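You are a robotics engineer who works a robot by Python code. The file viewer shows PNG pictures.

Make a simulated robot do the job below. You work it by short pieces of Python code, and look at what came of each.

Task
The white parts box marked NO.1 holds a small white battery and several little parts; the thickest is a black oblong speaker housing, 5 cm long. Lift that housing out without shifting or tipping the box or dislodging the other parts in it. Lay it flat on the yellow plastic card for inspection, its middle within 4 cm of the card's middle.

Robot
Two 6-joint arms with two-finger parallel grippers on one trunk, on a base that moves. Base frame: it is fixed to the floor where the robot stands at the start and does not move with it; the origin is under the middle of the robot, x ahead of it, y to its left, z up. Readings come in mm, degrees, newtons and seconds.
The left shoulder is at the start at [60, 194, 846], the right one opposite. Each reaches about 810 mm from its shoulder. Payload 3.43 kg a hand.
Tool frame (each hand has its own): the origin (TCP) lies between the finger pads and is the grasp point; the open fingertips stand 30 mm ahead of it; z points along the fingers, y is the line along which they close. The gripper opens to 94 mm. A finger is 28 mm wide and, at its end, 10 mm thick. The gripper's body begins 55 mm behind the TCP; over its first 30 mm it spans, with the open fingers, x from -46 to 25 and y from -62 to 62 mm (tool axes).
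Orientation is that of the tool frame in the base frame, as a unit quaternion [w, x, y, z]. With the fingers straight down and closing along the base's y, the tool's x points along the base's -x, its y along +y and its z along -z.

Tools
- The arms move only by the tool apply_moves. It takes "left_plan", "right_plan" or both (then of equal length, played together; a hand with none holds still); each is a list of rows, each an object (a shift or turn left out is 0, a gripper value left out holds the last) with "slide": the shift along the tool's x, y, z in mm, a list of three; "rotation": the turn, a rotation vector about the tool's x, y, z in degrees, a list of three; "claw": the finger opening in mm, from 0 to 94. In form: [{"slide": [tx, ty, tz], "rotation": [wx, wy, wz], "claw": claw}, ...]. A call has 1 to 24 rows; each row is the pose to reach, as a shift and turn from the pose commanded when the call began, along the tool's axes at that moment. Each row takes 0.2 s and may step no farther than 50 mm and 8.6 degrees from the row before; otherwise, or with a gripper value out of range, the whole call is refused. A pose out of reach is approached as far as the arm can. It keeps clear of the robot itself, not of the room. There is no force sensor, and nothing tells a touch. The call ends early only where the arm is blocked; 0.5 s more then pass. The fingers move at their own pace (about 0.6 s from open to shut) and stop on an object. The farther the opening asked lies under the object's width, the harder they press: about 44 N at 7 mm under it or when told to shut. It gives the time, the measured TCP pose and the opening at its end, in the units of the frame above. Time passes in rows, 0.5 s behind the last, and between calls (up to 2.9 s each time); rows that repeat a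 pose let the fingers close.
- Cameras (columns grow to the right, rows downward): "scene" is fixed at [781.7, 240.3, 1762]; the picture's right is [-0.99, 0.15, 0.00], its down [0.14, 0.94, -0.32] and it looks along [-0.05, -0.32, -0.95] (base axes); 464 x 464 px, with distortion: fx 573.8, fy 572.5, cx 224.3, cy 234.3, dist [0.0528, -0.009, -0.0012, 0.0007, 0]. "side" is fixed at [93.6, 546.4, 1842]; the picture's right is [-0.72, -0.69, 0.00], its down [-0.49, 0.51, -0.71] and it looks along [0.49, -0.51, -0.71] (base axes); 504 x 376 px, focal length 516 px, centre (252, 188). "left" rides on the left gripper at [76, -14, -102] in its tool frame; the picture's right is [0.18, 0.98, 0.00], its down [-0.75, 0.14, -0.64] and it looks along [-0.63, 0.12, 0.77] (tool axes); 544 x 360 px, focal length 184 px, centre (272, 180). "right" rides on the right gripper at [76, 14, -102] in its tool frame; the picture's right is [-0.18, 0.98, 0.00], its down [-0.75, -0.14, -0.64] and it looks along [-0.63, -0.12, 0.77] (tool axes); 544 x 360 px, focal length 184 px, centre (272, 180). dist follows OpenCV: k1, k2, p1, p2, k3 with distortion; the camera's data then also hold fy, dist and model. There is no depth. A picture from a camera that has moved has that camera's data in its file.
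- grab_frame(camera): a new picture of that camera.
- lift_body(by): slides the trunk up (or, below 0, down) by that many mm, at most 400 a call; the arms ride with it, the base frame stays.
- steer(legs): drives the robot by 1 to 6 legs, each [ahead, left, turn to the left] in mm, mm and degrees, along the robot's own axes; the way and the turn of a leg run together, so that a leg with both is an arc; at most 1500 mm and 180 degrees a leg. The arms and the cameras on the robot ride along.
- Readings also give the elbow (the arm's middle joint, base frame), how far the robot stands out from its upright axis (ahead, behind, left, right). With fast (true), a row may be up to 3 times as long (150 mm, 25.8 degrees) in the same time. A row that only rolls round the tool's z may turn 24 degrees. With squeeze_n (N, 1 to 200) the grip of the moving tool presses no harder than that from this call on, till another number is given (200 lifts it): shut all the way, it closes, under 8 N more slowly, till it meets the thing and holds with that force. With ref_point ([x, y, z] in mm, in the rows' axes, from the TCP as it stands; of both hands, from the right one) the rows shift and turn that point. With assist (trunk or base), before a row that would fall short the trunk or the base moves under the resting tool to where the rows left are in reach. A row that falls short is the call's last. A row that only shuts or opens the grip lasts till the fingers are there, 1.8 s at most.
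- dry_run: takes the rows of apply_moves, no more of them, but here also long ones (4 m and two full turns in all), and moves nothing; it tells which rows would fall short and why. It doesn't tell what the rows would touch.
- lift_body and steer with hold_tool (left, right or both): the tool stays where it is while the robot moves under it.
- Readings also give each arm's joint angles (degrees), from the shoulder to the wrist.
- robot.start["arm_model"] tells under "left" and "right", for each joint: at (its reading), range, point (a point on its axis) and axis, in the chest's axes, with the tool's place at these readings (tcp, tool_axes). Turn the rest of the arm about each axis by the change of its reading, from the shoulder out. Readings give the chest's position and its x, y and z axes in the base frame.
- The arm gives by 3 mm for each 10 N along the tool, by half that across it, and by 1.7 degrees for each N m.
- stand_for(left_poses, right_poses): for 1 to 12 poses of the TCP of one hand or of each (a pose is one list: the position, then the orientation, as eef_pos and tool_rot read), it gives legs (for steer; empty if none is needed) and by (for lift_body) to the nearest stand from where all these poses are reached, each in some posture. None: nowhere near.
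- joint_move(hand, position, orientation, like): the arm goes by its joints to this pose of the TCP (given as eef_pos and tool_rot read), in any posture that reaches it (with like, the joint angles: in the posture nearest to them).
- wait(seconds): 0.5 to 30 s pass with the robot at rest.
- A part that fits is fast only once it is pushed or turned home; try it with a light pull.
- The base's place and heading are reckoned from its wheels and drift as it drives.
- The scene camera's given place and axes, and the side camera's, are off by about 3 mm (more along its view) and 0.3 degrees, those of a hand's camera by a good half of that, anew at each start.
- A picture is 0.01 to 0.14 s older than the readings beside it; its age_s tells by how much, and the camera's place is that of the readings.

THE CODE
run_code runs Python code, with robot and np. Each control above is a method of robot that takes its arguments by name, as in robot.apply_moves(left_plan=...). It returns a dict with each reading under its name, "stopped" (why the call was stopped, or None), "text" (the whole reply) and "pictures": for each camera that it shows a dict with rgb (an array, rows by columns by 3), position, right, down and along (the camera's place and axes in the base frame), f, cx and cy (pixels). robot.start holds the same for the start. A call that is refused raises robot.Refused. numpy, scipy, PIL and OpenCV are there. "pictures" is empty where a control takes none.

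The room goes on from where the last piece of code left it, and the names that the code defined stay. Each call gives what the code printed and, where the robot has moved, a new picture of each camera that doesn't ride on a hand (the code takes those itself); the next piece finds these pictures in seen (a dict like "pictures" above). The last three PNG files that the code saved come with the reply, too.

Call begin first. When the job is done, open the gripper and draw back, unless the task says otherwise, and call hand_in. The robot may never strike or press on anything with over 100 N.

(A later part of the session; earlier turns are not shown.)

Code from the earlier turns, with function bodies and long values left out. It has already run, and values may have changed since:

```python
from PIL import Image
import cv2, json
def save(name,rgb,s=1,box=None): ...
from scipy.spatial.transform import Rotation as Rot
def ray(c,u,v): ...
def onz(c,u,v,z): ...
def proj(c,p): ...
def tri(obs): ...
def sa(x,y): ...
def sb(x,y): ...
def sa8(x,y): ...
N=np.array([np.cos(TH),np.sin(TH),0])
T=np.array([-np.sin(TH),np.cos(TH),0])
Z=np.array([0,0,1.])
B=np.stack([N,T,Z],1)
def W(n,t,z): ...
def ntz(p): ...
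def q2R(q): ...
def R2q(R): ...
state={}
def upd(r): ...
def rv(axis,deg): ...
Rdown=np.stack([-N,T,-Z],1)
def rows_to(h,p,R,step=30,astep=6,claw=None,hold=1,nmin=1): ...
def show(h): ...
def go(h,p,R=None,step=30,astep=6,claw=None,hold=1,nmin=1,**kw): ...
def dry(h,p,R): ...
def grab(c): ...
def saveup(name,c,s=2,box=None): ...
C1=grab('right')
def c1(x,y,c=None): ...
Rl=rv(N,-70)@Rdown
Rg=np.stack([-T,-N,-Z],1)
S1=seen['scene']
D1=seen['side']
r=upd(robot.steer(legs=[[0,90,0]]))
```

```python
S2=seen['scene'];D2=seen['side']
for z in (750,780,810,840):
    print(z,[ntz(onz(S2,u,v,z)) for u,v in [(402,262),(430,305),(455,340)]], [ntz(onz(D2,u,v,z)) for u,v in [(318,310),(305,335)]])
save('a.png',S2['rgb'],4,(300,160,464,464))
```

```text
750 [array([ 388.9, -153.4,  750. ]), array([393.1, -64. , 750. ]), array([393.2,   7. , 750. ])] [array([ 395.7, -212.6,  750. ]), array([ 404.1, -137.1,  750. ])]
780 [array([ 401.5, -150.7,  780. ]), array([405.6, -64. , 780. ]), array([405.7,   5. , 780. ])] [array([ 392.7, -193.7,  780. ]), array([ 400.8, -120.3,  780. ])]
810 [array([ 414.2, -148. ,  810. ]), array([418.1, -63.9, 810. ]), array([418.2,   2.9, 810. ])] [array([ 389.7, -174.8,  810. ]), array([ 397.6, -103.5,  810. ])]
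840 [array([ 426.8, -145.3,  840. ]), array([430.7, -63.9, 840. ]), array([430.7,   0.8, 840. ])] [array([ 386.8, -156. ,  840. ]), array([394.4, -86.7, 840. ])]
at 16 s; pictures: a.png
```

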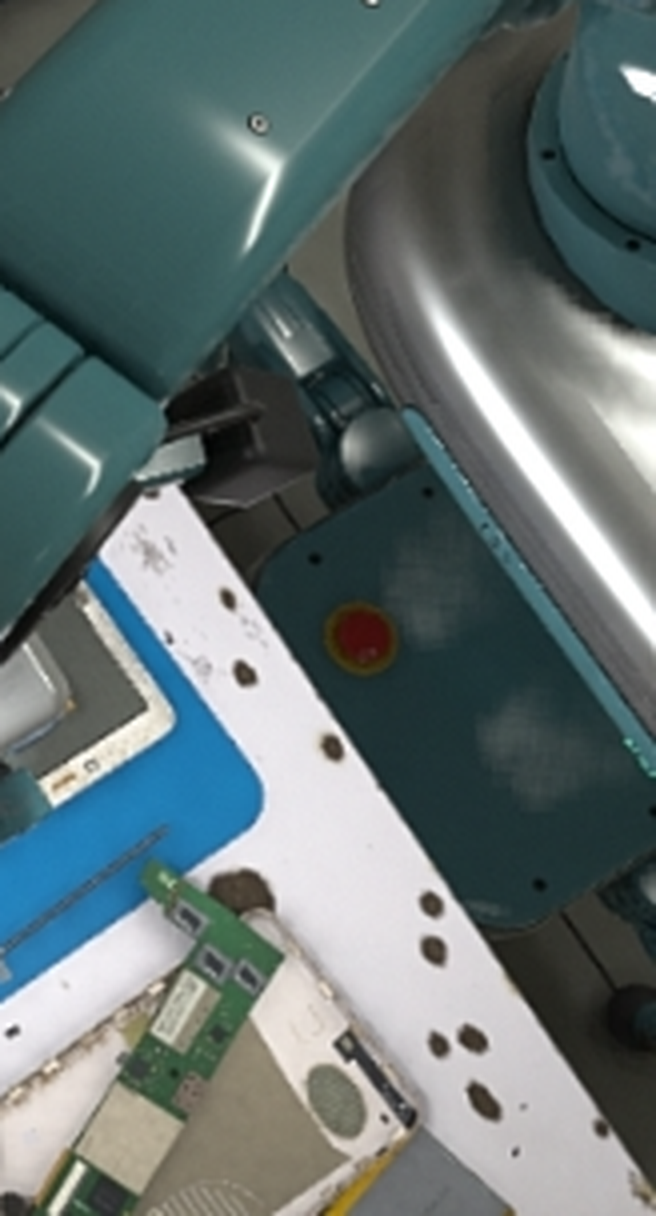

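```python
r=upd(robot.steer(legs=[[65,0,0]]));print(r['text']);print(ntz(r['chest position']))
go('right',W(750,-230,1000),Rdown)
Rgt=rv(T,10)@Rg
print(ntz(Rgt[:,2]))
dry('right',W(860,-192,785),Rg)
dry('right',W(855,-192,785),Rgt)
dry('right',W(875,-192,920),Rgt)
dry('right',W(817,-494,785),Rg)
dry('right',W(817,-494,900),Rg)
dry('left',W(790,-60,1040),Rl)
```

```text
t: 18.0
left_eef_pos: [595.4, 406.9, 1191.1]
left_tool_rot: [0.0, -0.187, 0.982, 0.0]
left_grip_width: 94.0
left_joint angles: [-19.2, 16.3, 0.0, 70.6, -19.2, 99.4, 17.1]
left_elbow: [323.3, 370.2, 1317.2]
right_eef_pos: [784.0, 159.2, 1160.2]
right_tool_rot: [0.0, -0.186, 0.983, 0.001]
right_grip_width: 94.0
right_joint angles: [-22.9, 39.0, 0.0, 44.9, -18.9, 103.5, 19.8]
right_elbow: [575.4, -7.9, 1267.9]
trunk travel left (down, up): [-454.0, 136.0]
robot x, y, heading: [254.0, 67.2, 21.5]
stands out: [570.0, 309.0, 356.0, 356.0]
chest position: [255.1, 69.2, 1026.3]
chest axes: [[0.9298, 0.3681, -0.0002], [-0.3681, 0.9298, 0.0004], [0.0003, -0.0003, 1.0]]
[ 262.7  -29.1 1026.3]
right ntz [ 749.  -229.4 1000.2] x [-100.    0.    0.] y [  0. 100.   0.] z [  -0.    0. -100.] grip 94.0 j [-7.4, 24.8, 0.0, 93.6, -21.8, 66.0, 17.3] stopped None
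[-0.2  0.  -1. ]
every row is in reach
every row is in reach
every row is in reach
every row is in reach
every row is in reach
every row is in reach
at 20 s; pictures: scene, side
```

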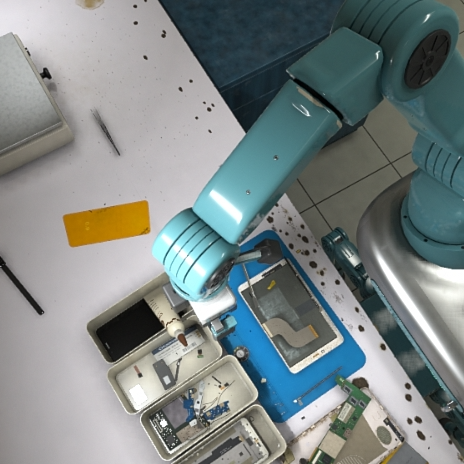

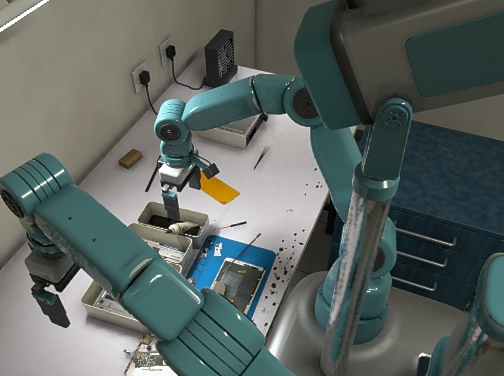

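```python
go('left',W(780,60,1100),Rl)
go('left',W(770,-70,1050),Rl)
go('right',W(750,-230,1000),Rdown,claw=32,hold=4)
G1=grab('left');G1pose=state['right']
go('right',W(750,-230,1000),Rg,astep=8)
G2=grab('left');G2pose=state['right']
def rot90(c,s,box=None):
    im=Image.fromarray(c['rgb'])
    if box: im=im.crop(box)
    return im.resize((int(im.width*s),int(im.height*s)),Image.LANCZOS)
rot90(G1,2.5).save('a.png');rot90(G2,2.5).save('b.png')
```

```text
left ntz [ 778.3   60.9 1100.3] x [-100.   -0.   -0.] y [  0.  34. -94.] z [  0. -94. -34.] grip 94.0 j [4.0, 30.0, 0.0, 86.2, 51.9, 76.4, -23.2] stopped None
left ntz [ 770.3  -69.6 1050.9] x [-100.    0.    0.] y [ -0.  34. -94.] z [ -0. -94. -34.] grip 94.0 j [-9.5, 36.9, 0.0, 94.2, 61.6, 58.8, -29.4] stopped None
right ntz [ 752.5 -229.6 1000.5] x [-100.   -0.    0.] y [ -0. 100.  -0.] z [  -0.   -0. -100.] grip 32.0 j [-7.2, 25.0, 0.0, 93.2, -21.8, 66.1, 17.1] stopped None
right ntz [ 747.6 -229.3  999.4] x [   0. -100.   -0.] y [-100.   -0.   -0.] z [   0.    0. -100.] grip 32.0 j [-7.2, 24.6, 0.0, 94.1, -21.9, 65.6, -73.1] stopped None
at 29 s; pictures: scene, side, a.png, b.png
```

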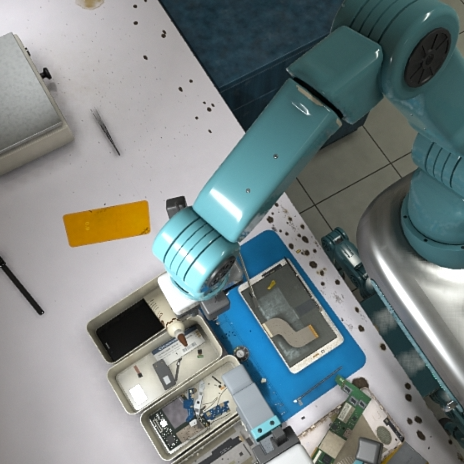

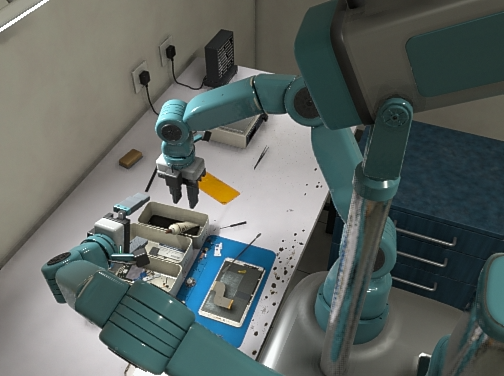

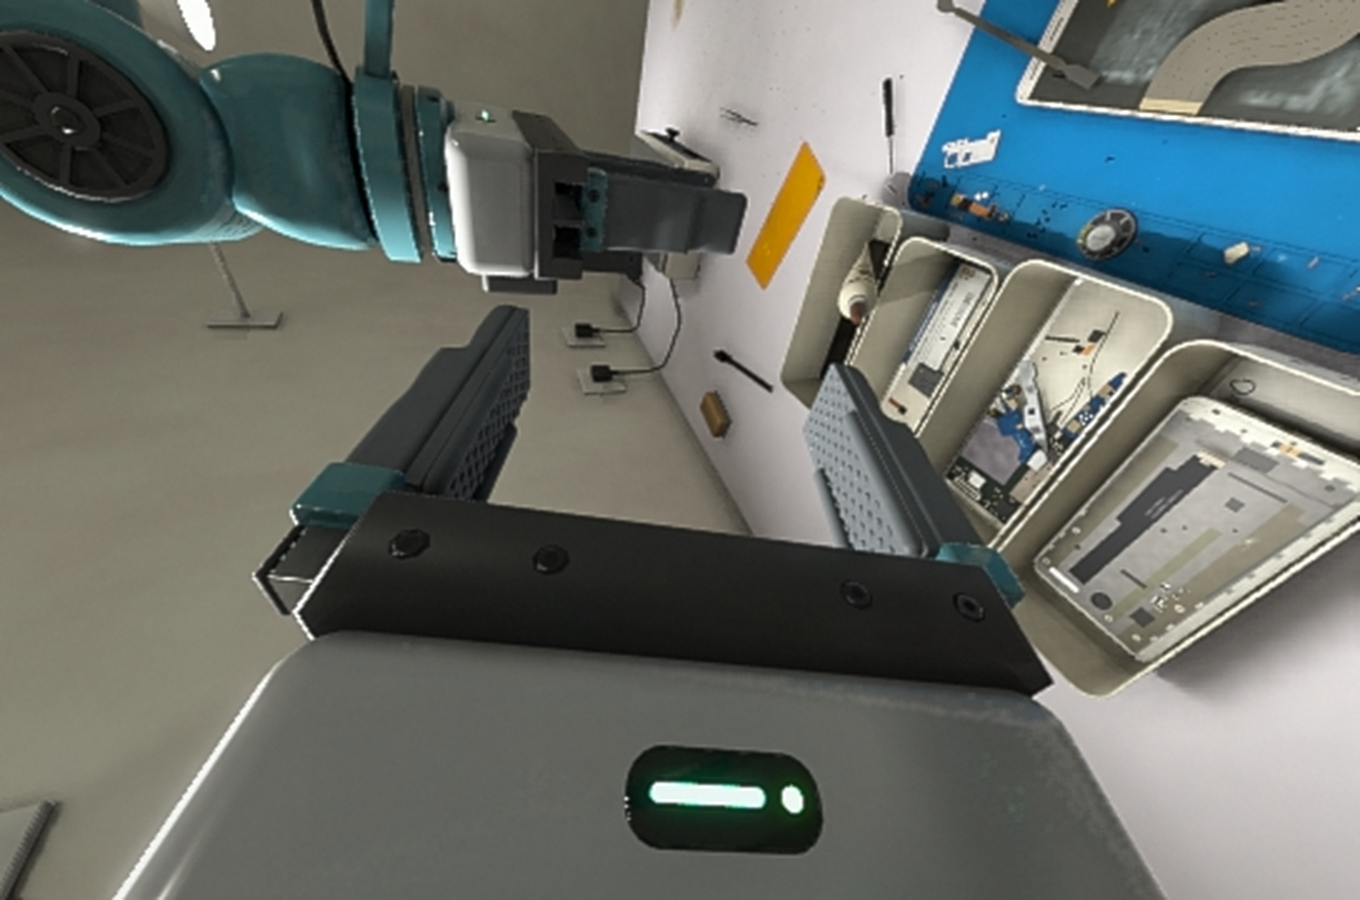

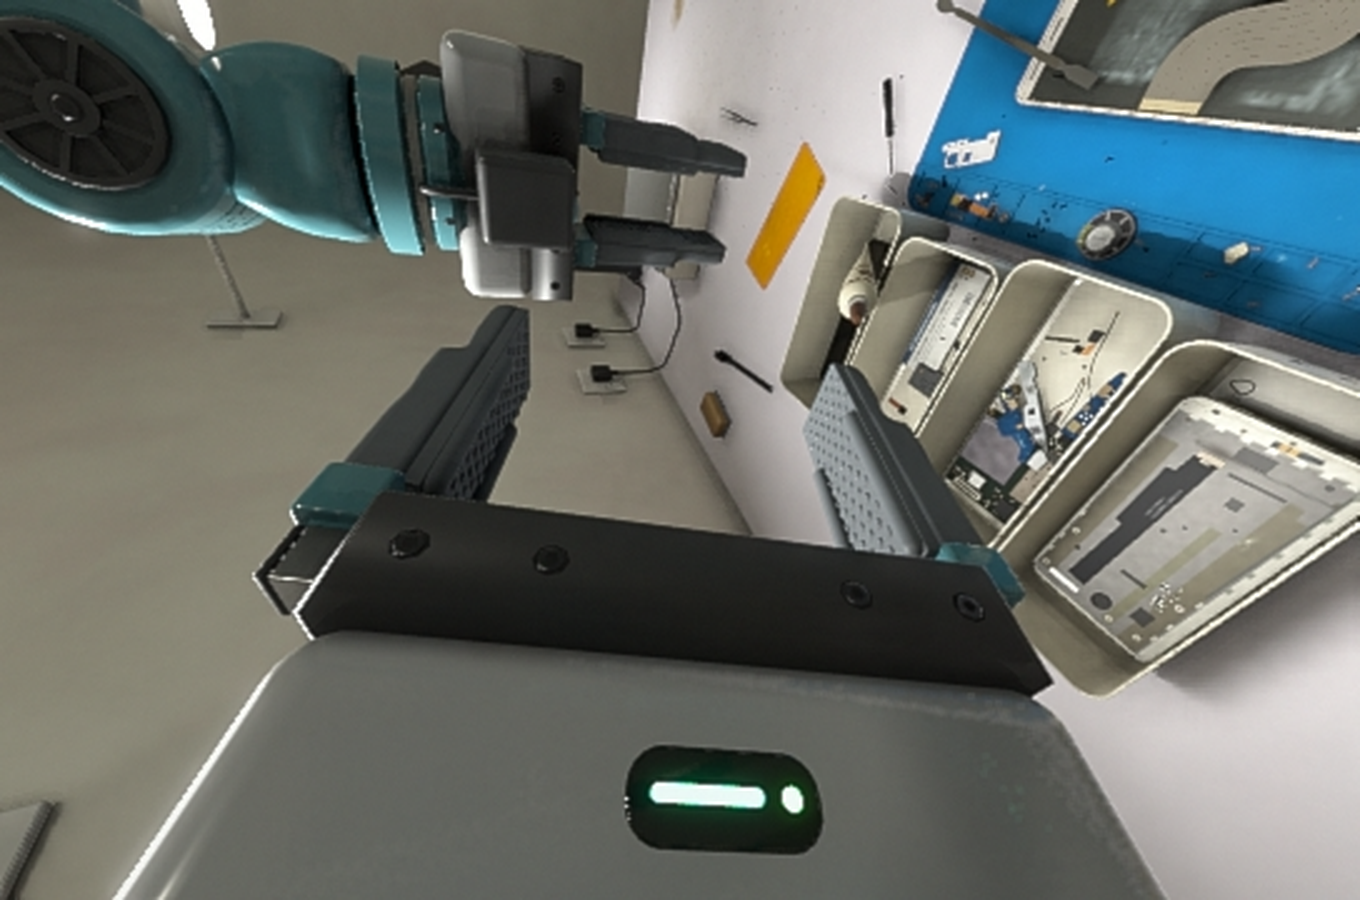

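```python
def ontool(c,pose,u,v,axis,val):
    o,d=ray(c,u,v);p,R=pose
    o=R.T@(o-p);d=R.T@d
    return o+d*(val-o[axis])/d[axis]
def px(x,y,s=2.5): return (x+.5)/s-.5,(y+.5)/s-.5
for val in(48,52):
  print('G1 y=',val,[ontool(G1,G1pose,*px(*p),1,val) for p in [(585,155),(582,278),(537,150),(537,277),(450,135),(465,270)]])
print('G1 finger',[ontool(G1,G1pose,*px(*p),1,26) for p in [(745,195),(735,254)]])
for val in(-20,-25):
  print('G2 x=',val,[ontool(G2,G2pose,*px(*p),0,val) for p in [(582,63),(572,299),(527,48),(530,299),(447,35),(470,295)]])
print('G2 block',[ontool(G2,G2pose,*px(*p),0,-46) for p in [(478,150),(560,165),(560,247),(485,243)]])
print('G2 fingers',[ontool(G2,G2pose,*px(*p),0,-14) for p in [(745,157),(743,176),(724,245),(722,262),(590,115),(585,150),(585,238),(585,268)]])
rot90(G2,8,(165,0,315,130)).save('a.png')
rot90(G1,8,(165,10,315,130)).save('b.png')
```

```text
G1 y= 48 [array([ 26.3,  48. , -56.9]), array([-20.4,  48. , -55.8]), array([ 25.6,  48. , -74.3]), array([-20.9,  48. , -74.9]), array([  26.2,   48. , -102.7]), array([ -19.5,   48. , -102.7])]
G1 y= 52 [array([ 26.9,  52. , -57.7]), array([-18.9,  52. , -56.6]), array([ 26.2,  52. , -74.8]), array([-19.4,  52. , -75.4]), array([  26.8,   52. , -102.6]), array([ -18. ,   52. , -102.6])]
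G1 finger [array([16.2, 26. , 26.9]), array([-12. ,  26. ,  29.6])]
G2 x= -20 [array([-20. ,  46.9, -54.9]), array([-20. , -47.5, -55.1]), array([-20. ,  47.5, -75.1]), array([-20. , -48.3, -75.8]), array([ -20. ,   46. , -101.7]), array([ -20. ,  -47.5, -103. ])]
G2 x= -25 [array([-25. ,  47. , -55.9]), array([-25. , -45.4, -56.1]), array([-25. ,  47.6, -75.6]), array([-25. , -46.2, -76.3]), array([ -25. ,   46.1, -101.7]), array([ -25. ,  -45.3, -102.9])]
G2 block [array([-46. ,  17.1, -95.1]), array([-46. ,  16.1, -66.7]), array([-46. , -13.9, -66. ]), array([-46. , -14.6, -95.2])]
G2 fingers [array([-14. ,  25.5,  27.3]), array([-14. ,  17.5,  28.6]), array([-14. , -16.2,  27.2]), array([-14. , -25.3,  28.4]), array([-14. ,  30.5, -49.5]), array([-14. ,  17.7, -50.9]), array([-14. , -18.9, -48.8]), array([-14. , -33.5, -48. ])]
at 29 s; pictures: a.png, b.png
```

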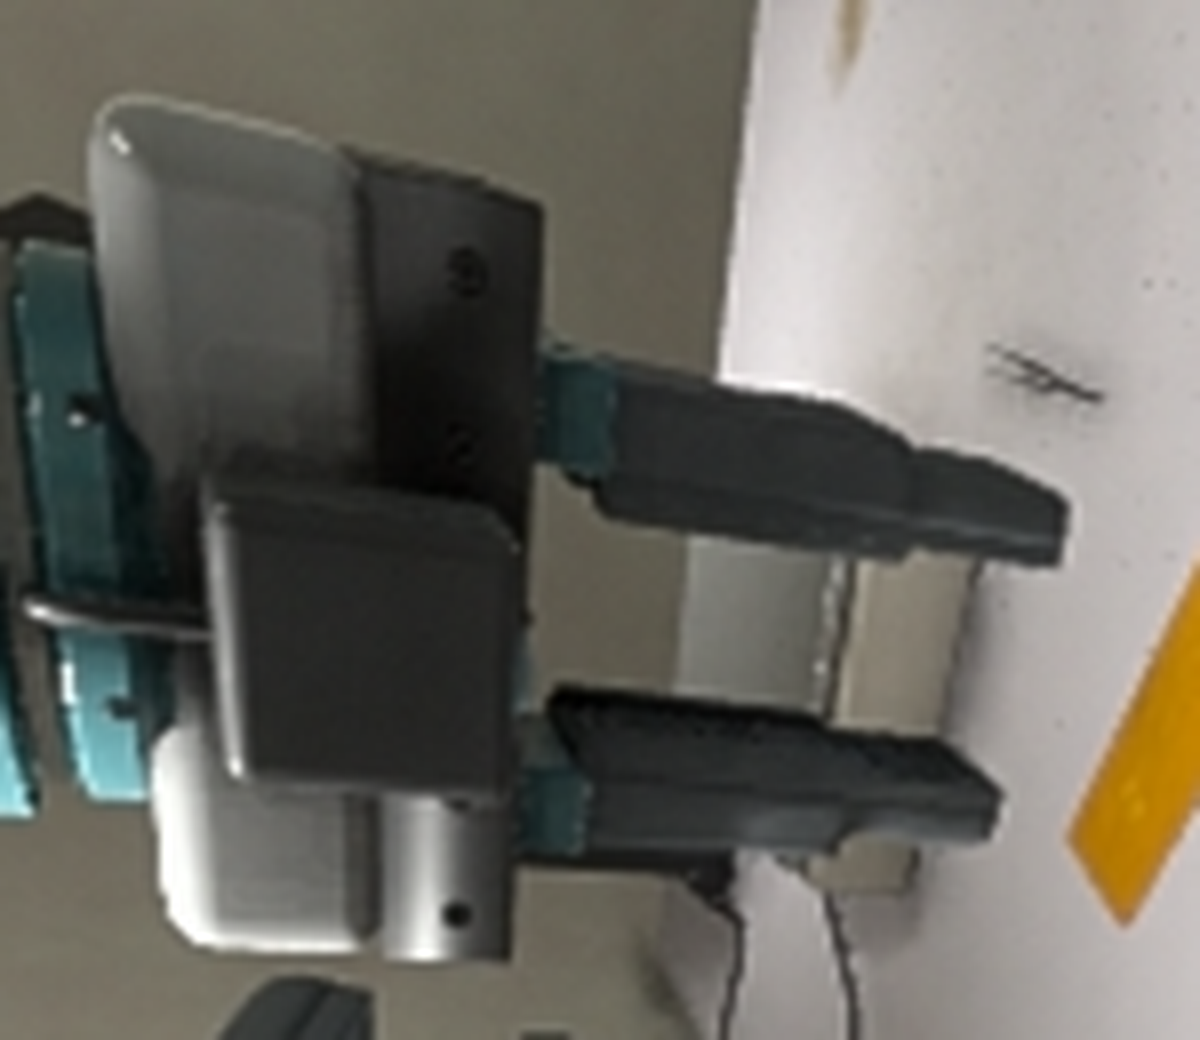

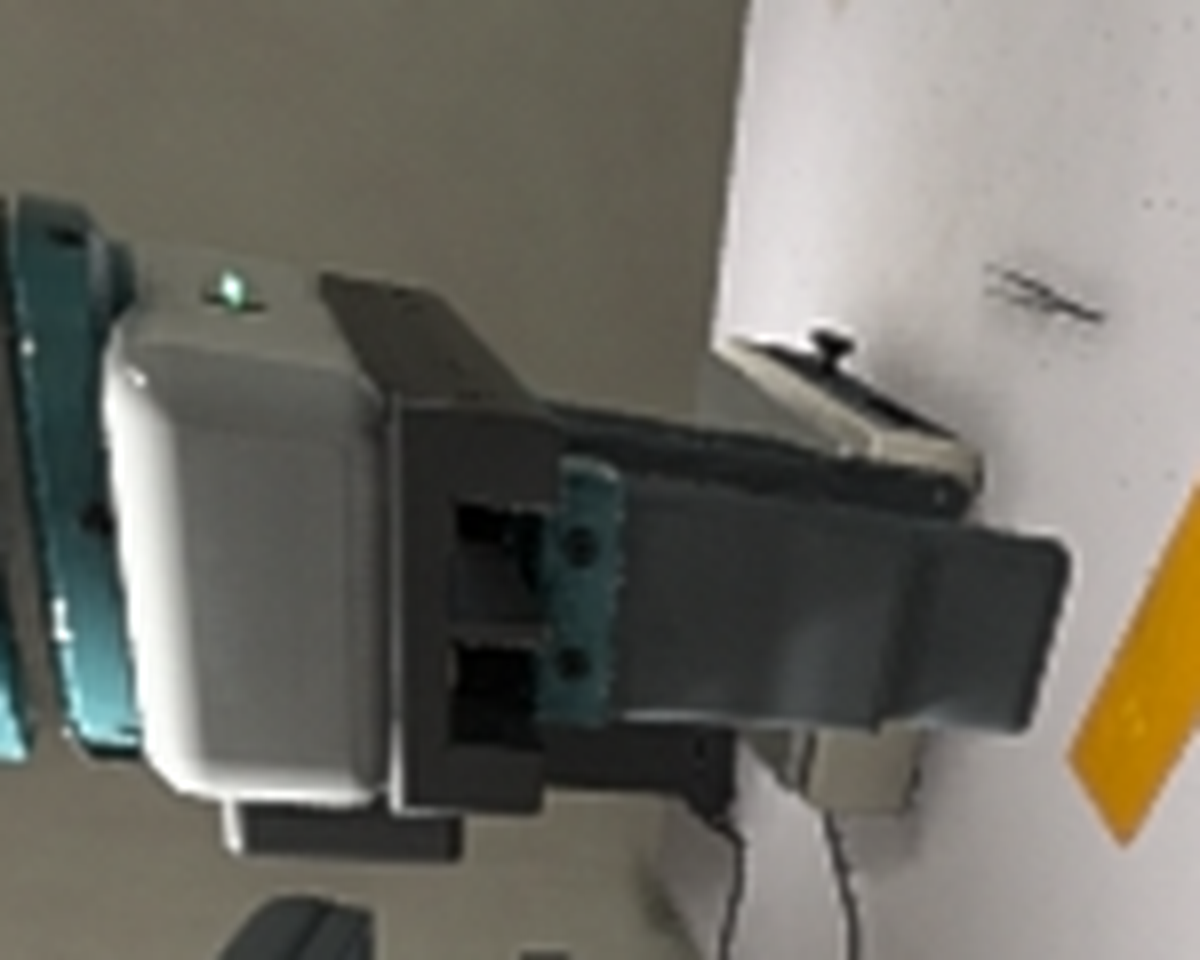

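```python
cmd={'right':(W(748.4,-229.5,999.6),Rg.copy()),'left':(W(770,-70,1050),Rl.copy())}
log=[]
def mv(h,p,R=None,step=30,astep=6,claw=None,hold=1,nmin=1,**kw):
    if R is None: R=cmd[h][1]
    p=np.asarray(p,float)
    p0,R0=cmd[h]
    d=R0.T@(p-p0); w=Rot.from_matrix(R0.T@R).as_rotvec(degrees=True)
    n=int(max(nmin,np.ceil(np.linalg.norm(d)/step),np.ceil(np.linalg.norm(w)/astep)))
    assert n+hold<=24,n
    rows=[{'slide':(d*k/n).tolist(),'rotation':(w*k/n).tolist()} for k in range(1,n+1)]
    rows+= [dict(rows[-1]) for _ in range(hold)]
    if claw is not None:
        for x in rows: x['claw']=claw
    r=upd(robot.apply_moves(**{h+'_plan':rows},**kw))
    cmd[h]=(p,R)
    e=ntz(state[h][0]-p); ew=ntz(Rot.from_matrix(state[h][1]@R.T).as_rotvec(degrees=True))
    log.append((h,ntz(p),e,ew,ntz(r['chest position'])))
    print(h,'cmd',ntz(p),'err',e,'rot err',ew,'chest',ntz(r['chest position']),'grip',r[h+'_grip_width'],'stopped',r['stopped'])
    if r['stopped']: print(r['text']); raise RuntimeError('stopped')
    return r
mv('left',W(770,20,1080))
V=[]
mv('right',W(860,-200,930),claw=60)
V.append(grab('right'))
mv('right',W(820,-200,920))
V.append(grab('right'))
mv('right',W(885,-150,920))
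V.append(grab('right'))
for n,c in zip('abc',V): rot90(c,4,(130,0,430,220)).save(n+'.png')
```

```text
left cmd [ 770.   20. 1080.] err [-0.3 -0.7  0.9] rot err [ 0.3  0.2 -0. ] chest [ 261.7  -29.3 1025.3] grip 94.0 stopped None
right cmd [ 860. -200.  930.] err [ 0.1 -0.9  0.6] rot err [ 0.2 -0.   0.1] chest [ 262.2  -30.4 1024.5] grip 59.8 stopped None
right cmd [ 820. -200.  920.] err [-1.  -0.7  0.6] rot err [ 0.  -0.3  0.1] chest [ 262.4  -29.2 1025. ] grip 59.8 stopped None
right cmd [ 885. -150.  920.] err [-0.4 -1.4  1. ] rot err [ 0.  -0.3  0.3] chest [ 261.3  -30.  1024.1] grip 59.8 stopped None
at 34 s; pictures: scene, side, a.png, b.png, c.png
```

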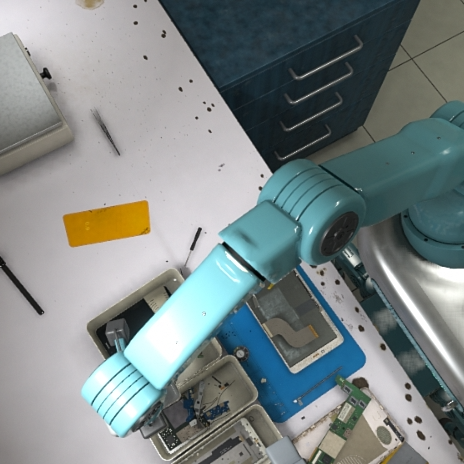

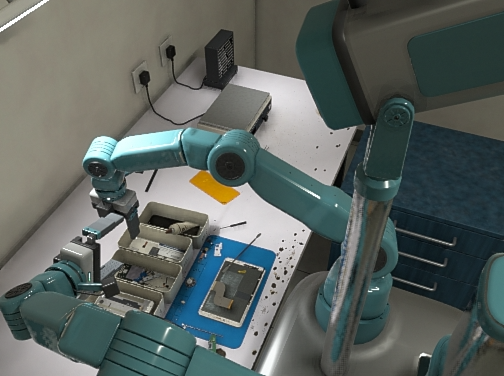

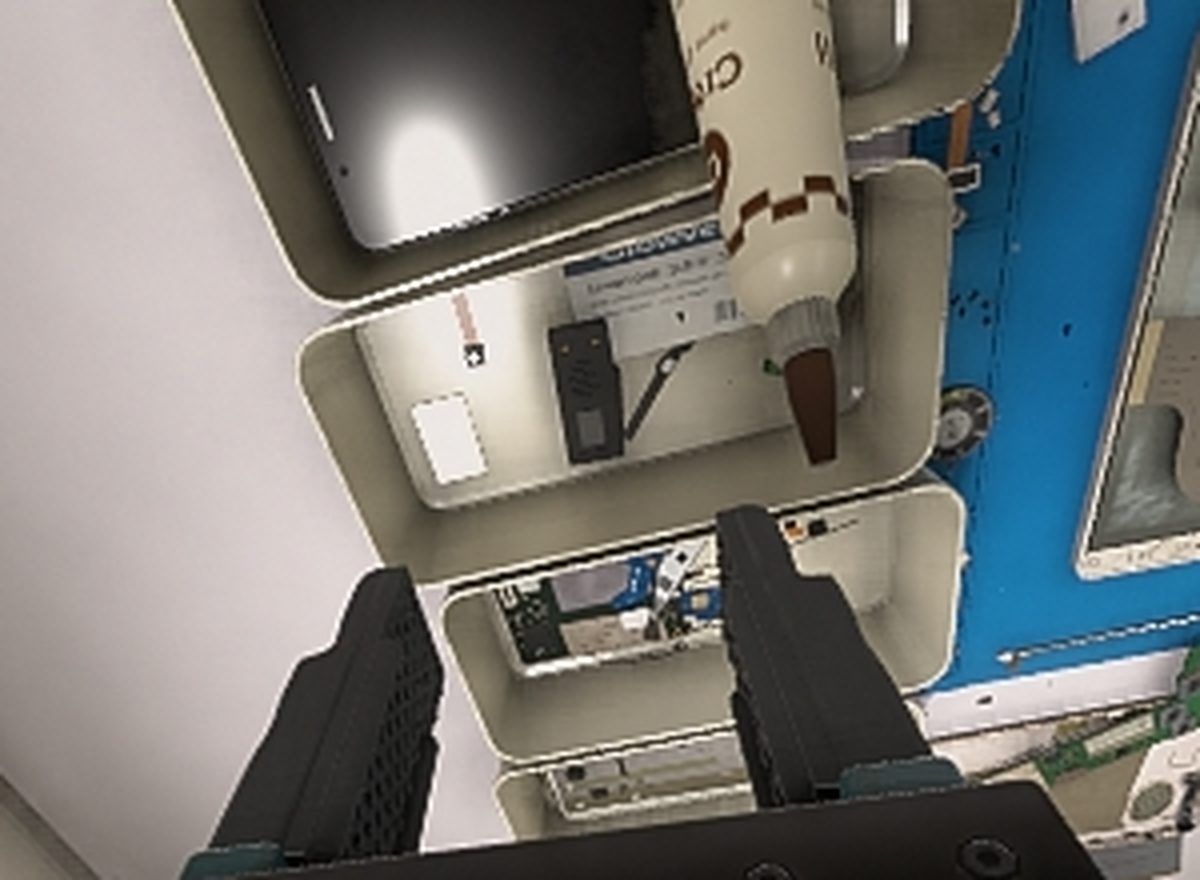

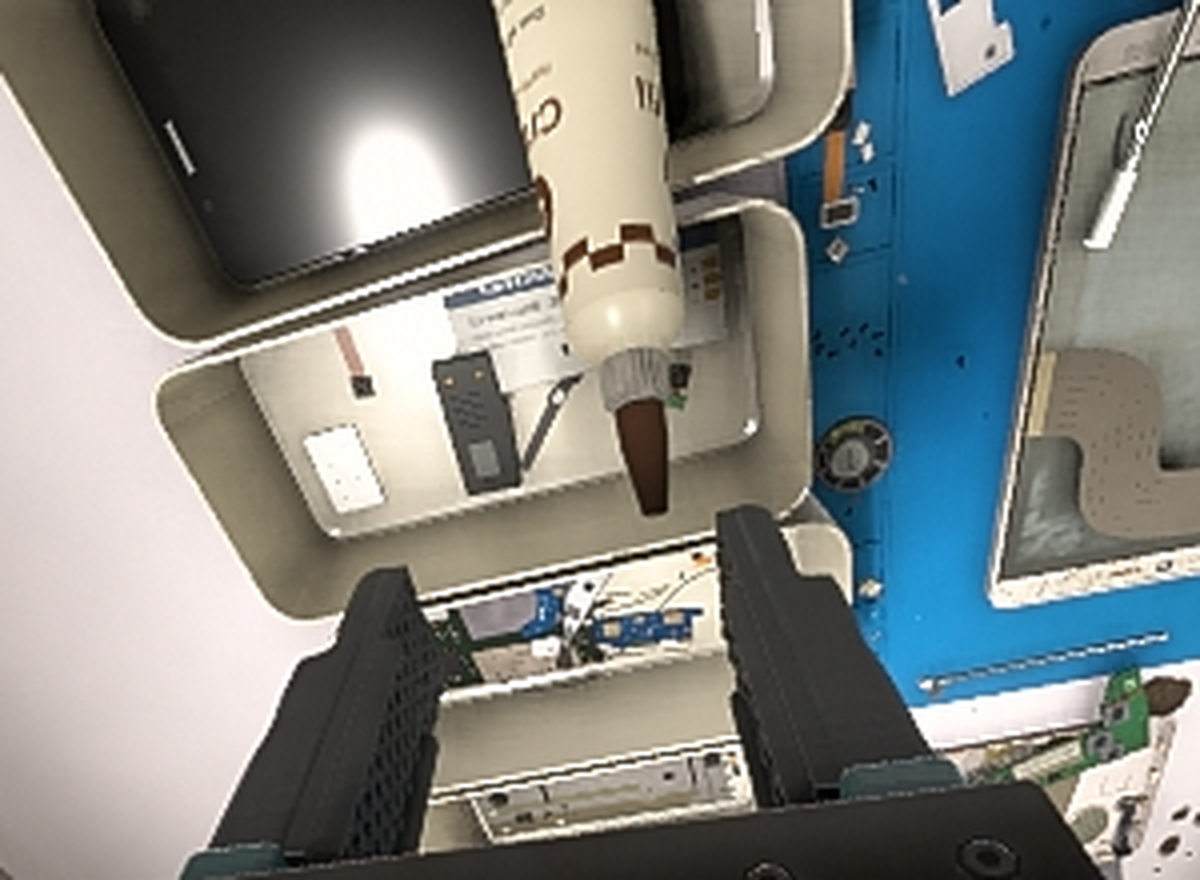

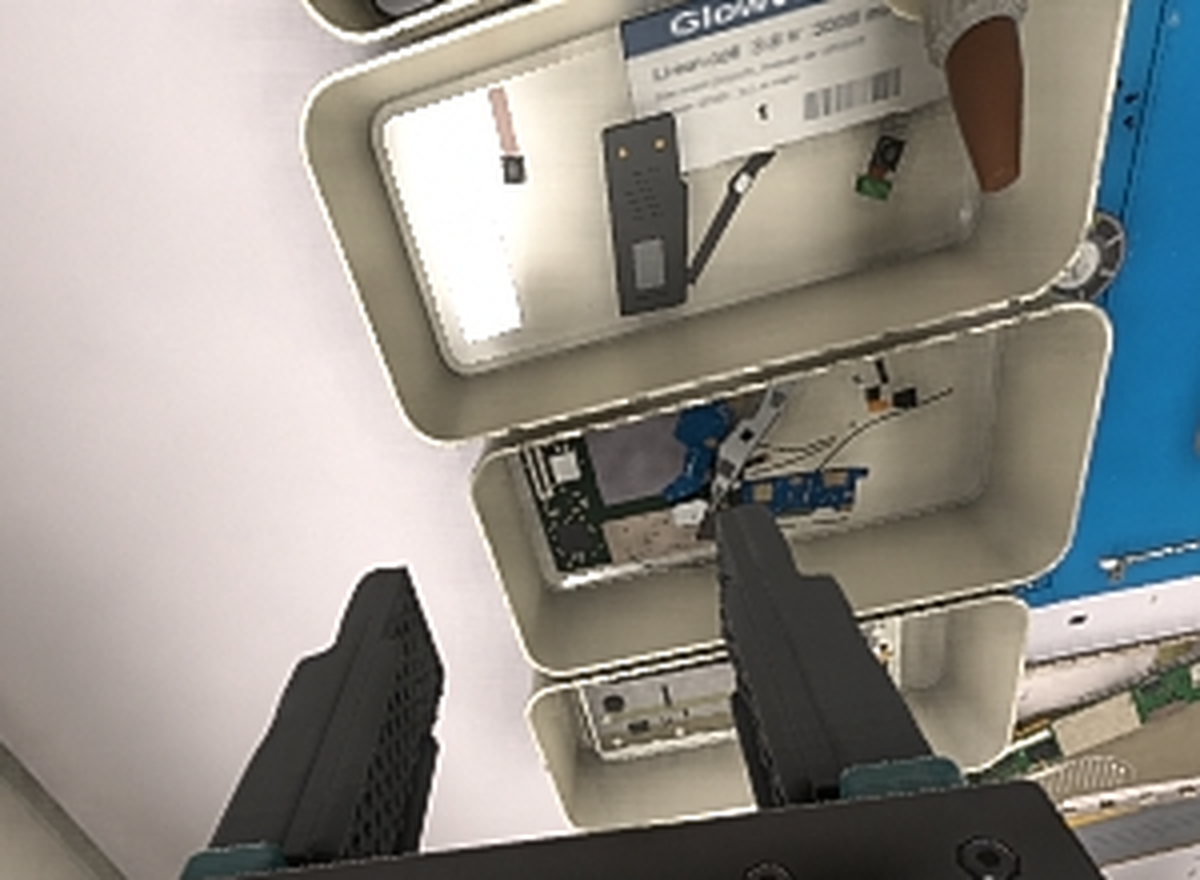

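```python
def vv(i,x,y): return (V[i],130+(x+.5)/4-.5,(y+.5)/4-.5)
def g2(x,y): return (G2,*px(x,y))
F={'gold1':[(566,349),(449,381),(624,152)],'gold2':[(594,343),(479,374),(660,144)],'label':[(592,427),(485,460),(650,264)],
'hA':[(548,328),(432,362),(602,128)],'hB':[(606,319),(489,351),(673,112)],'hC':[(625,455),(522,485),(688,302)],'hD':[(571,464),(468,494),(621,316)],
'flexdot':[(668,365),(558,397),(742,183)],'flexend':[(629,436),(525,466),(692,280)],'cam':[(473,355),(362,385),(513,168)],'batmark':[(682,316),(565,350),(763,111)],
'gtip':[(824,460),(655,512),(1000,186)],'gcapbase':[(808,352),(640,402),(985,25)],'batcorner':[(616,360),(505,392),(682,172)]}
for k,v in F.items():
    p,e=tri([vv(i,*v[i]) for i in range(3)]);print(k,ntz(p),e)
print('gtip +G2',ntz(tri([vv(i,*F['gtip'][i]) for i in range(3)]+[g2(858,320)])[0]))
print('cam +G2',ntz(tri([vv(i,*F['cam'][i]) for i in range(3)]+[g2(901,409)])[0]))
print('batmark +G2',ntz(tri([vv(i,*F['batmark'][i]) for i in range(3)]+[g2(950,343)])[0]))
rot90(G2,8,(320,70,420,180)).save('a.png')
rot90(C1,12,(255,140,320,215)).rotate(180).save('b.png')
```

```text
gold1 [ 857.9 -212.7  761. ] [0.5, 1.0, 0.6]
gold2 [ 847.9 -212.5  759.6] [0.2, 1.0, 0.7]
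label [ 853.6 -183.9  757.4] [0.5, 0.7, 0.7]
hA [ 862.9 -218.7  755.8] [0.5, 0.6, 0.5]
hB [ 843.1 -218.5  757.6] [0.5, 0.8, 0.4]
hC [ 842.9 -171.   755.3] [0.3, 1.1, 0.8]
hD [ 864.2 -170.3  752.2] [0.6, 1.0, 0.7]
flexdot [ 823.8 -198.5  751.6] [0.6, 0.9, 0.6]
flexend [ 840.6 -176.3  751. ] [0.5, 1.2, 0.9]
cam [ 890.6 -214.4  750.1] [0.2, 0.8, 0.8]
batmark [ 818.3 -214.3  756.9] [0.8, 0.8, 0.5]
gtip [ 798.7 -201.3  862.8] [0.9, 1.4, 1.0]
gcapbase [ 799.4 -222.4  850.4] [0.6, 0.6, 0.2]
batcorner [ 841.5 -204.4  754.6] [0.3, 0.6, 0.4]
gtip +G2 [ 799.7 -202.8  866.6]
cam +G2 [ 889.4 -215.6  757.2]
batmark +G2 [ 818.8 -213.2  753.4]
at 34 s; pictures: a.png, b.png
```

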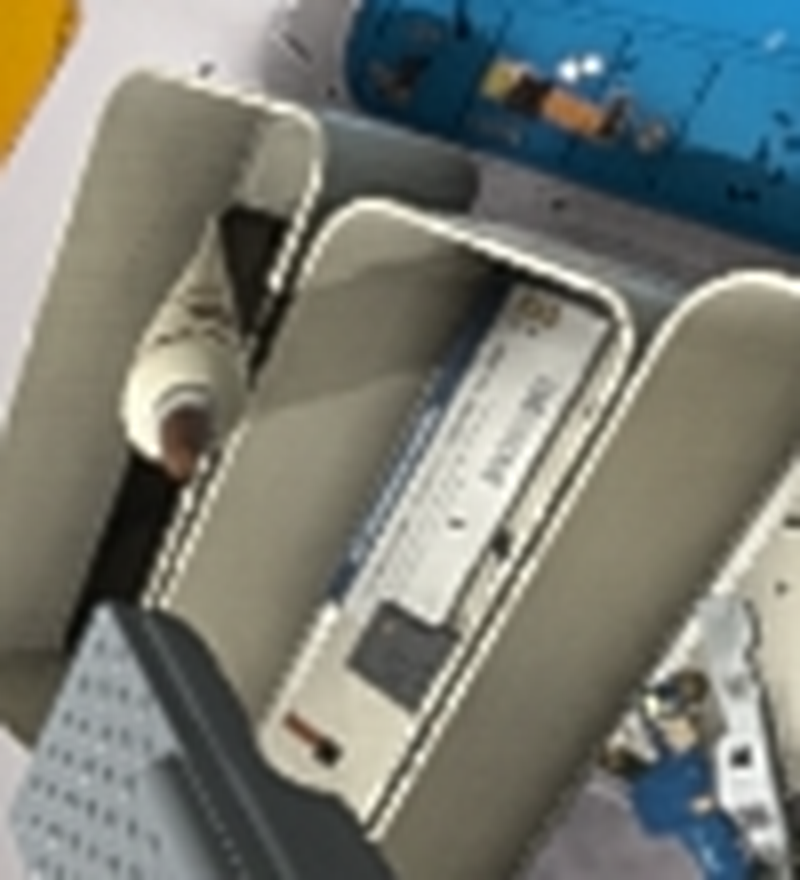

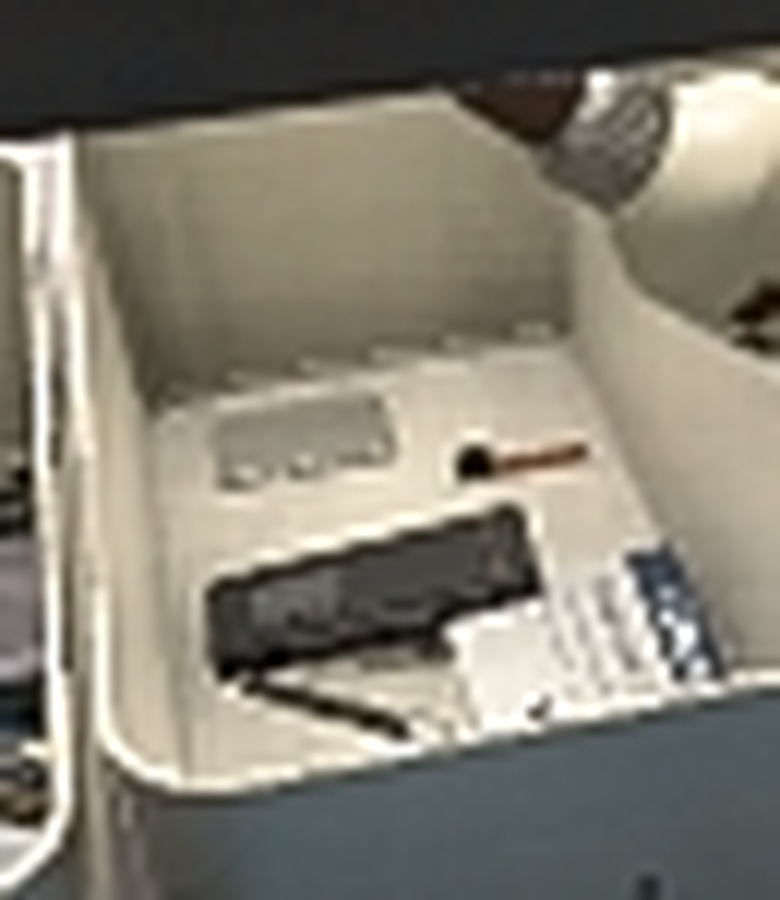

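```python
Vc=[(W(860,-200,930),Rg),(W(820,-200,920),Rg),(W(885,-150,920),Rg)]
def snap(h='right'):
    c=grab(h);V.append(c);Vc.append(cmd[h]);return c
for p in [(830,-140,920),(780,-160,920),(860,-170,920),(920,-180,920),(920,-180,855),(900,-140,855),(865,-140,855),(865,-190,855),(890,-200,855),(870,-170,880)]:
    mv('right',W(*p),claw=32,step=25,hold=2);snap()
for n,i in zip('abc',(9,10,11)): rot90(V[i],4,(130,0,430,220)).save(n+'.png')
```

```text
right cmd [ 830. -140.  920.] err [ 0.8 -2.   0.4] rot err [-0.  -0.2  0.1] chest [ 263.1  -29.3 1025.6] grip 31.9 stopped None
right cmd [ 780. -160.  920.] err [-1.2 -0.4 -0.6] rot err [ 0.1 -0.1  0.1] chest [ 262.8  -29.2 1025.6] grip 31.9 stopped None
right cmd [ 860. -170.  920.] err [-0.6  0.1  1. ] rot err [-0.  -0.2  0.3] chest [ 262.8  -29.1 1025.6] grip 31.9 stopped None
right cmd [ 920. -180.  920.] err [-2.2 -0.5  0.2] rot err [ 0.  -0.3  0.1] chest [ 263.2  -28.5 1026.9] grip 31.9 stopped None
right cmd [ 920. -180.  855.] err [-0.8 -1.7 -0.4] rot err [ 0.1 -0.1  0.1] chest [ 263.   -29.3 1025.4] grip 31.9 stopped None
right cmd [ 900. -140.  855.] err [-1.1 -1.3  0.4] rot err [ 0.  -0.3  0.1] chest [ 263.3  -29.6 1025.4] grip 31.9 stopped None
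right cmd [ 865. -140.  855.] err [ 0.4 -1.3 -0.1] rot err [ 0.  -0.3  0.3] chest [ 262.4  -29.2 1023.8] grip 31.9 stopped None
right cmd [ 865. -190.  855.] err [-1.8 -0.2 -0.2] rot err [ 0.1 -0.1  0.3] chest [ 262.   -29.1 1023.8] grip 31.9 stopped None
right cmd [ 890. -200.  855.] err [ 0.3 -0.7 -1.3] rot err [ 0.1 -0.1  0.1] chest [ 262.1  -29.1 1023.8] grip 31.9 stopped None
right cmd [ 870. -170.  880.] err [ 0.1 -0.9  0.1] rot err [ 0.  -0.3  0.1] chest [ 262.3  -29.3 1023.8] grip 31.9 stopped None
at 46 s; pictures: scene, side, a.png, b.png, c.png
```

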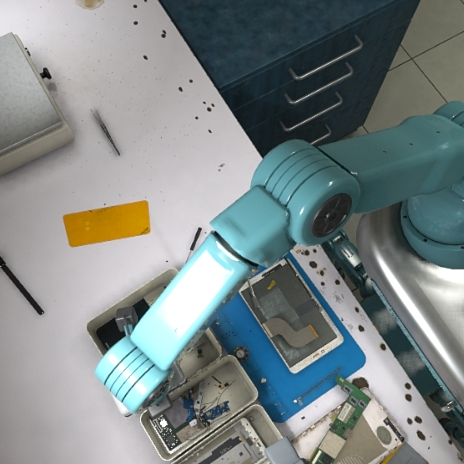

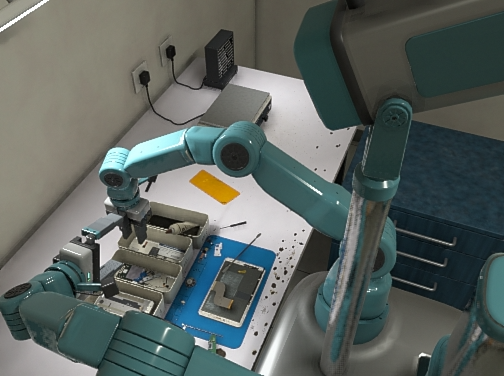

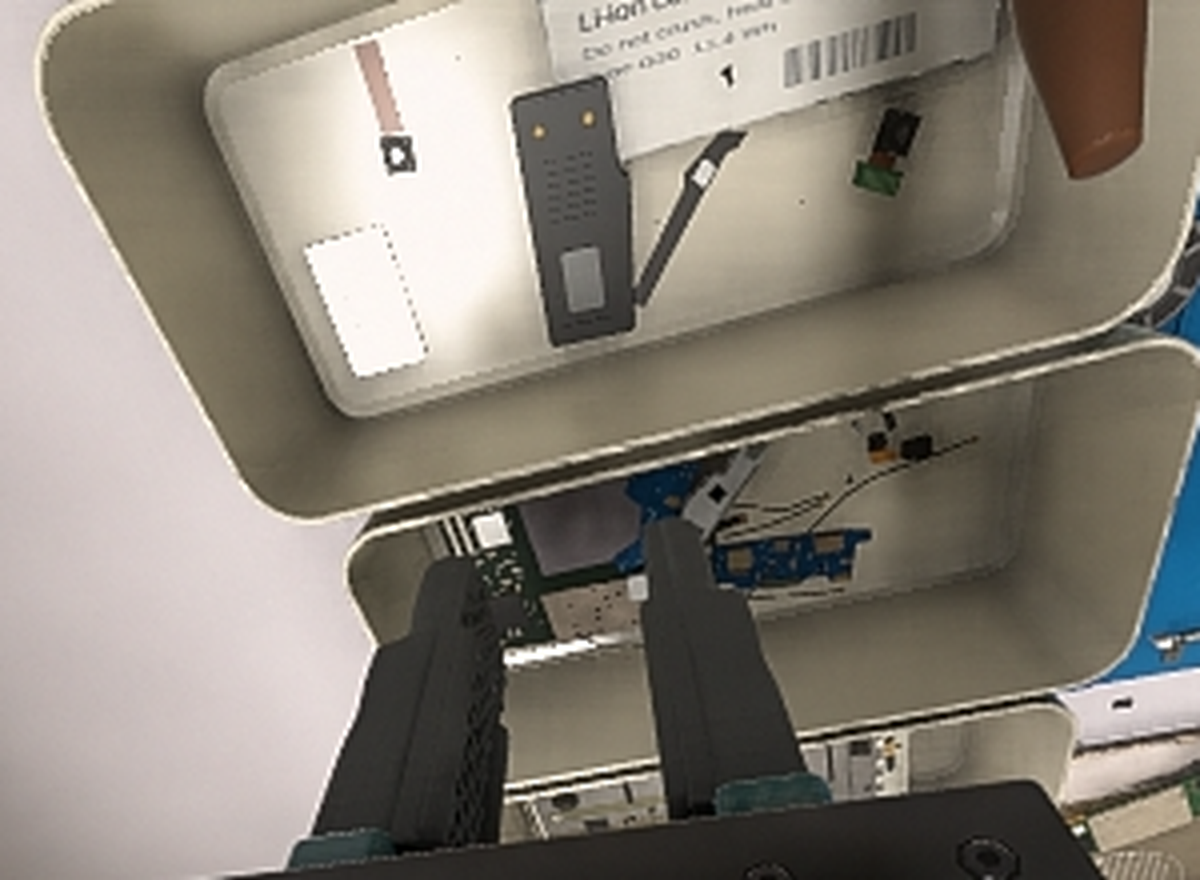

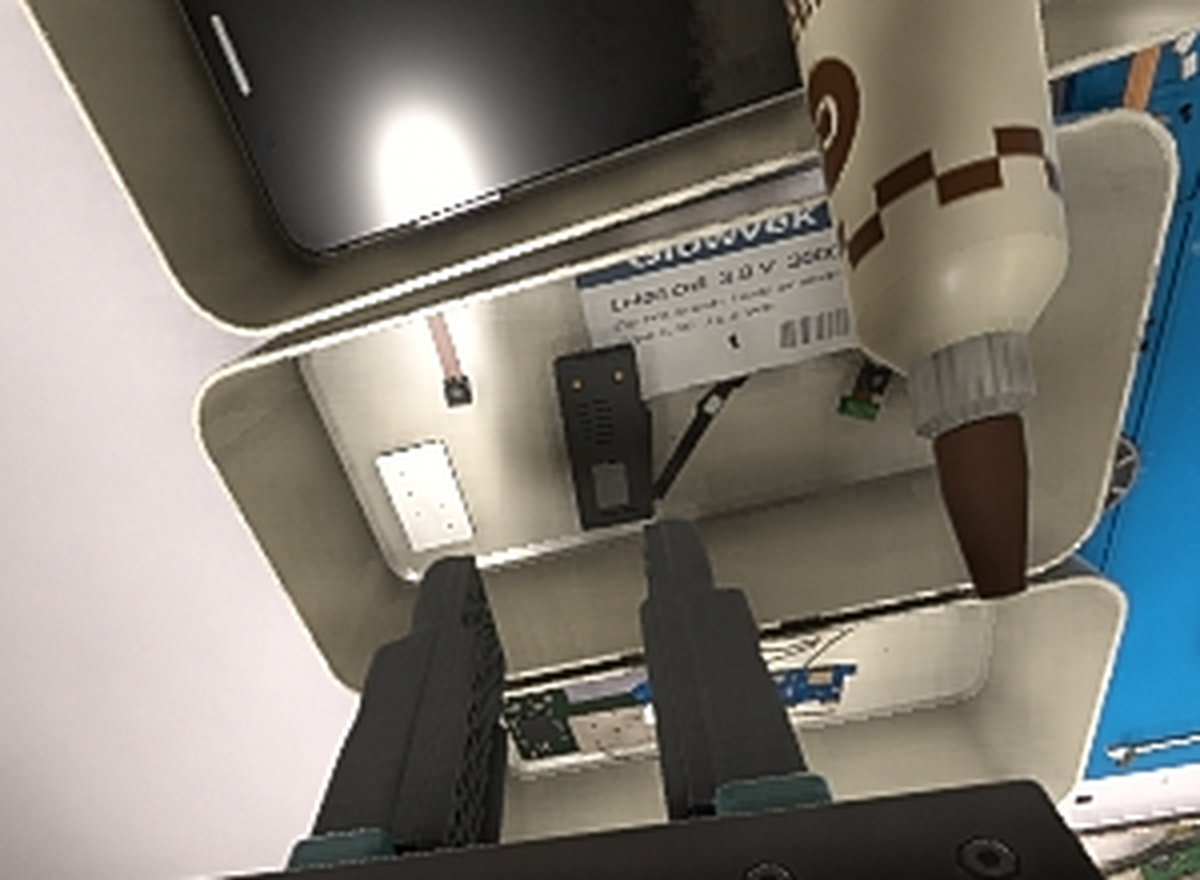

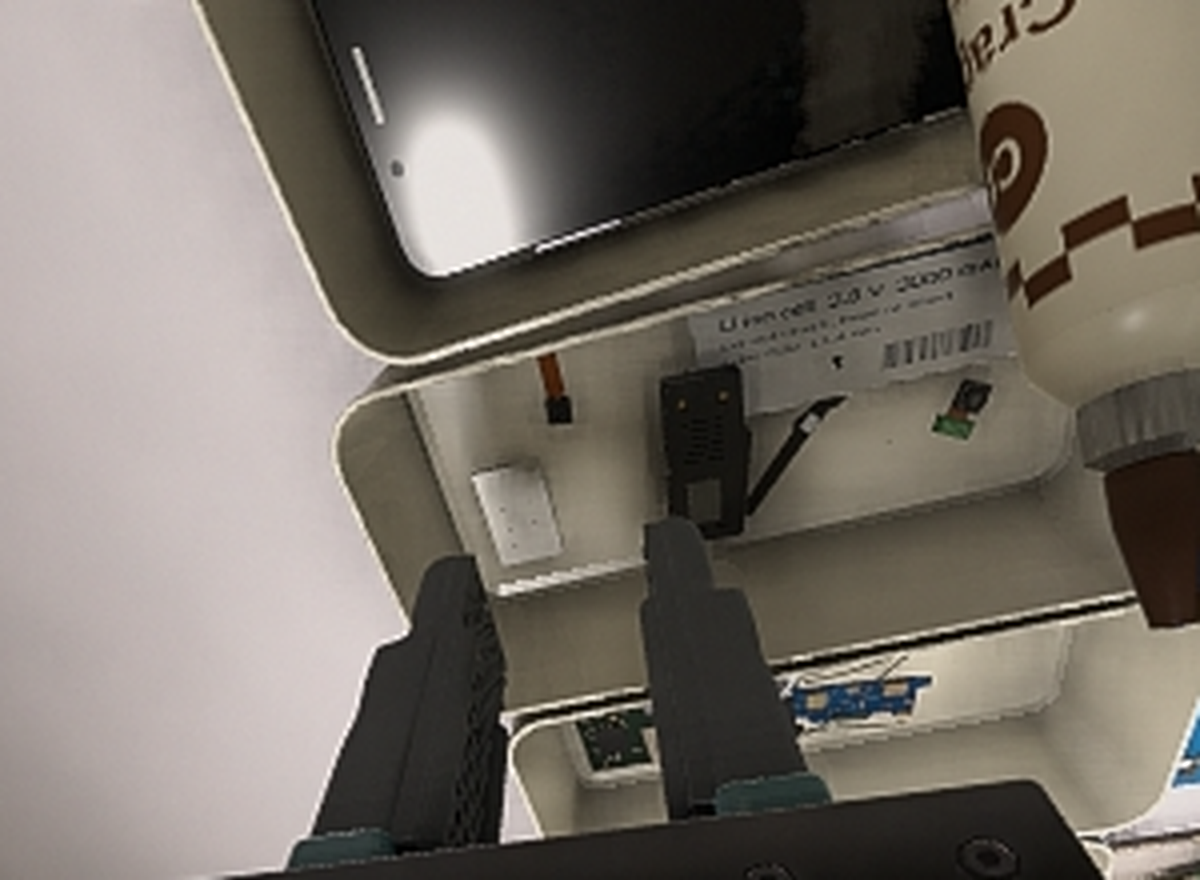

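```python
from scipy.optimize import least_squares
# camera in tool frame (nominal)
def camR(c): return np.stack([c['right'],c['down'],c['along']],1)
Rtc=Rot.from_matrix([state['right'][1].T@camR(V[-1])]).mean().as_matrix()
ptc=state['right'][1].T@(V[-1]['position']-state['right'][0])
print(ptc,np.round(Rtc,3).tolist())
def mkcam(p,R,base=None):
    return dict(position=np.array(p),right=R[:,0],down=R[:,1],along=R[:,2],f=V[0]['f'],cx=V[0]['cx'],cy=V[0]['cy'],rgb=None if base is None else base['rgb'])
def rect(c,n0,t0,z,hw,hh=None,res=0.25):
    hh=hh or hw
    ns=np.arange(-hw,hw+1e-6,res);ts=np.arange(-hh,hh+1e-6,res)
    nn,tt=np.meshgrid(n0+ns,t0-ts)   # right=+n , up=+t
    zz=z(nn,tt) if callable(z) else np.full_like(nn,z)
    Pw=np.stack([nn,tt,zz],-1).reshape(-1,3)@B.T
    uv=proj(c,Pw).reshape(nn.shape+(2,)).astype(np.float32)
    return cv2.remap(c['rgb'],uv[...,0],uv[...,1],cv2.INTER_CUBIC)
ims=[rect(c,850,-200,755,90,45,0.4) for c in V]
Image.fromarray(np.vstack([np.hstack(ims[i:i+3]) for i in (0,3,6,9)])).save('a.png')
Image.fromarray(rect(V[9],850,-200,755,90,45,0.125)).save('b.png')
```

```text
[  74.5   14.  -101.4] [[-0.185, -0.754, -0.631], [0.983, -0.143, -0.117], [-0.002, -0.641, 0.767]]
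at 46 s; pictures: a.png, b.png
```

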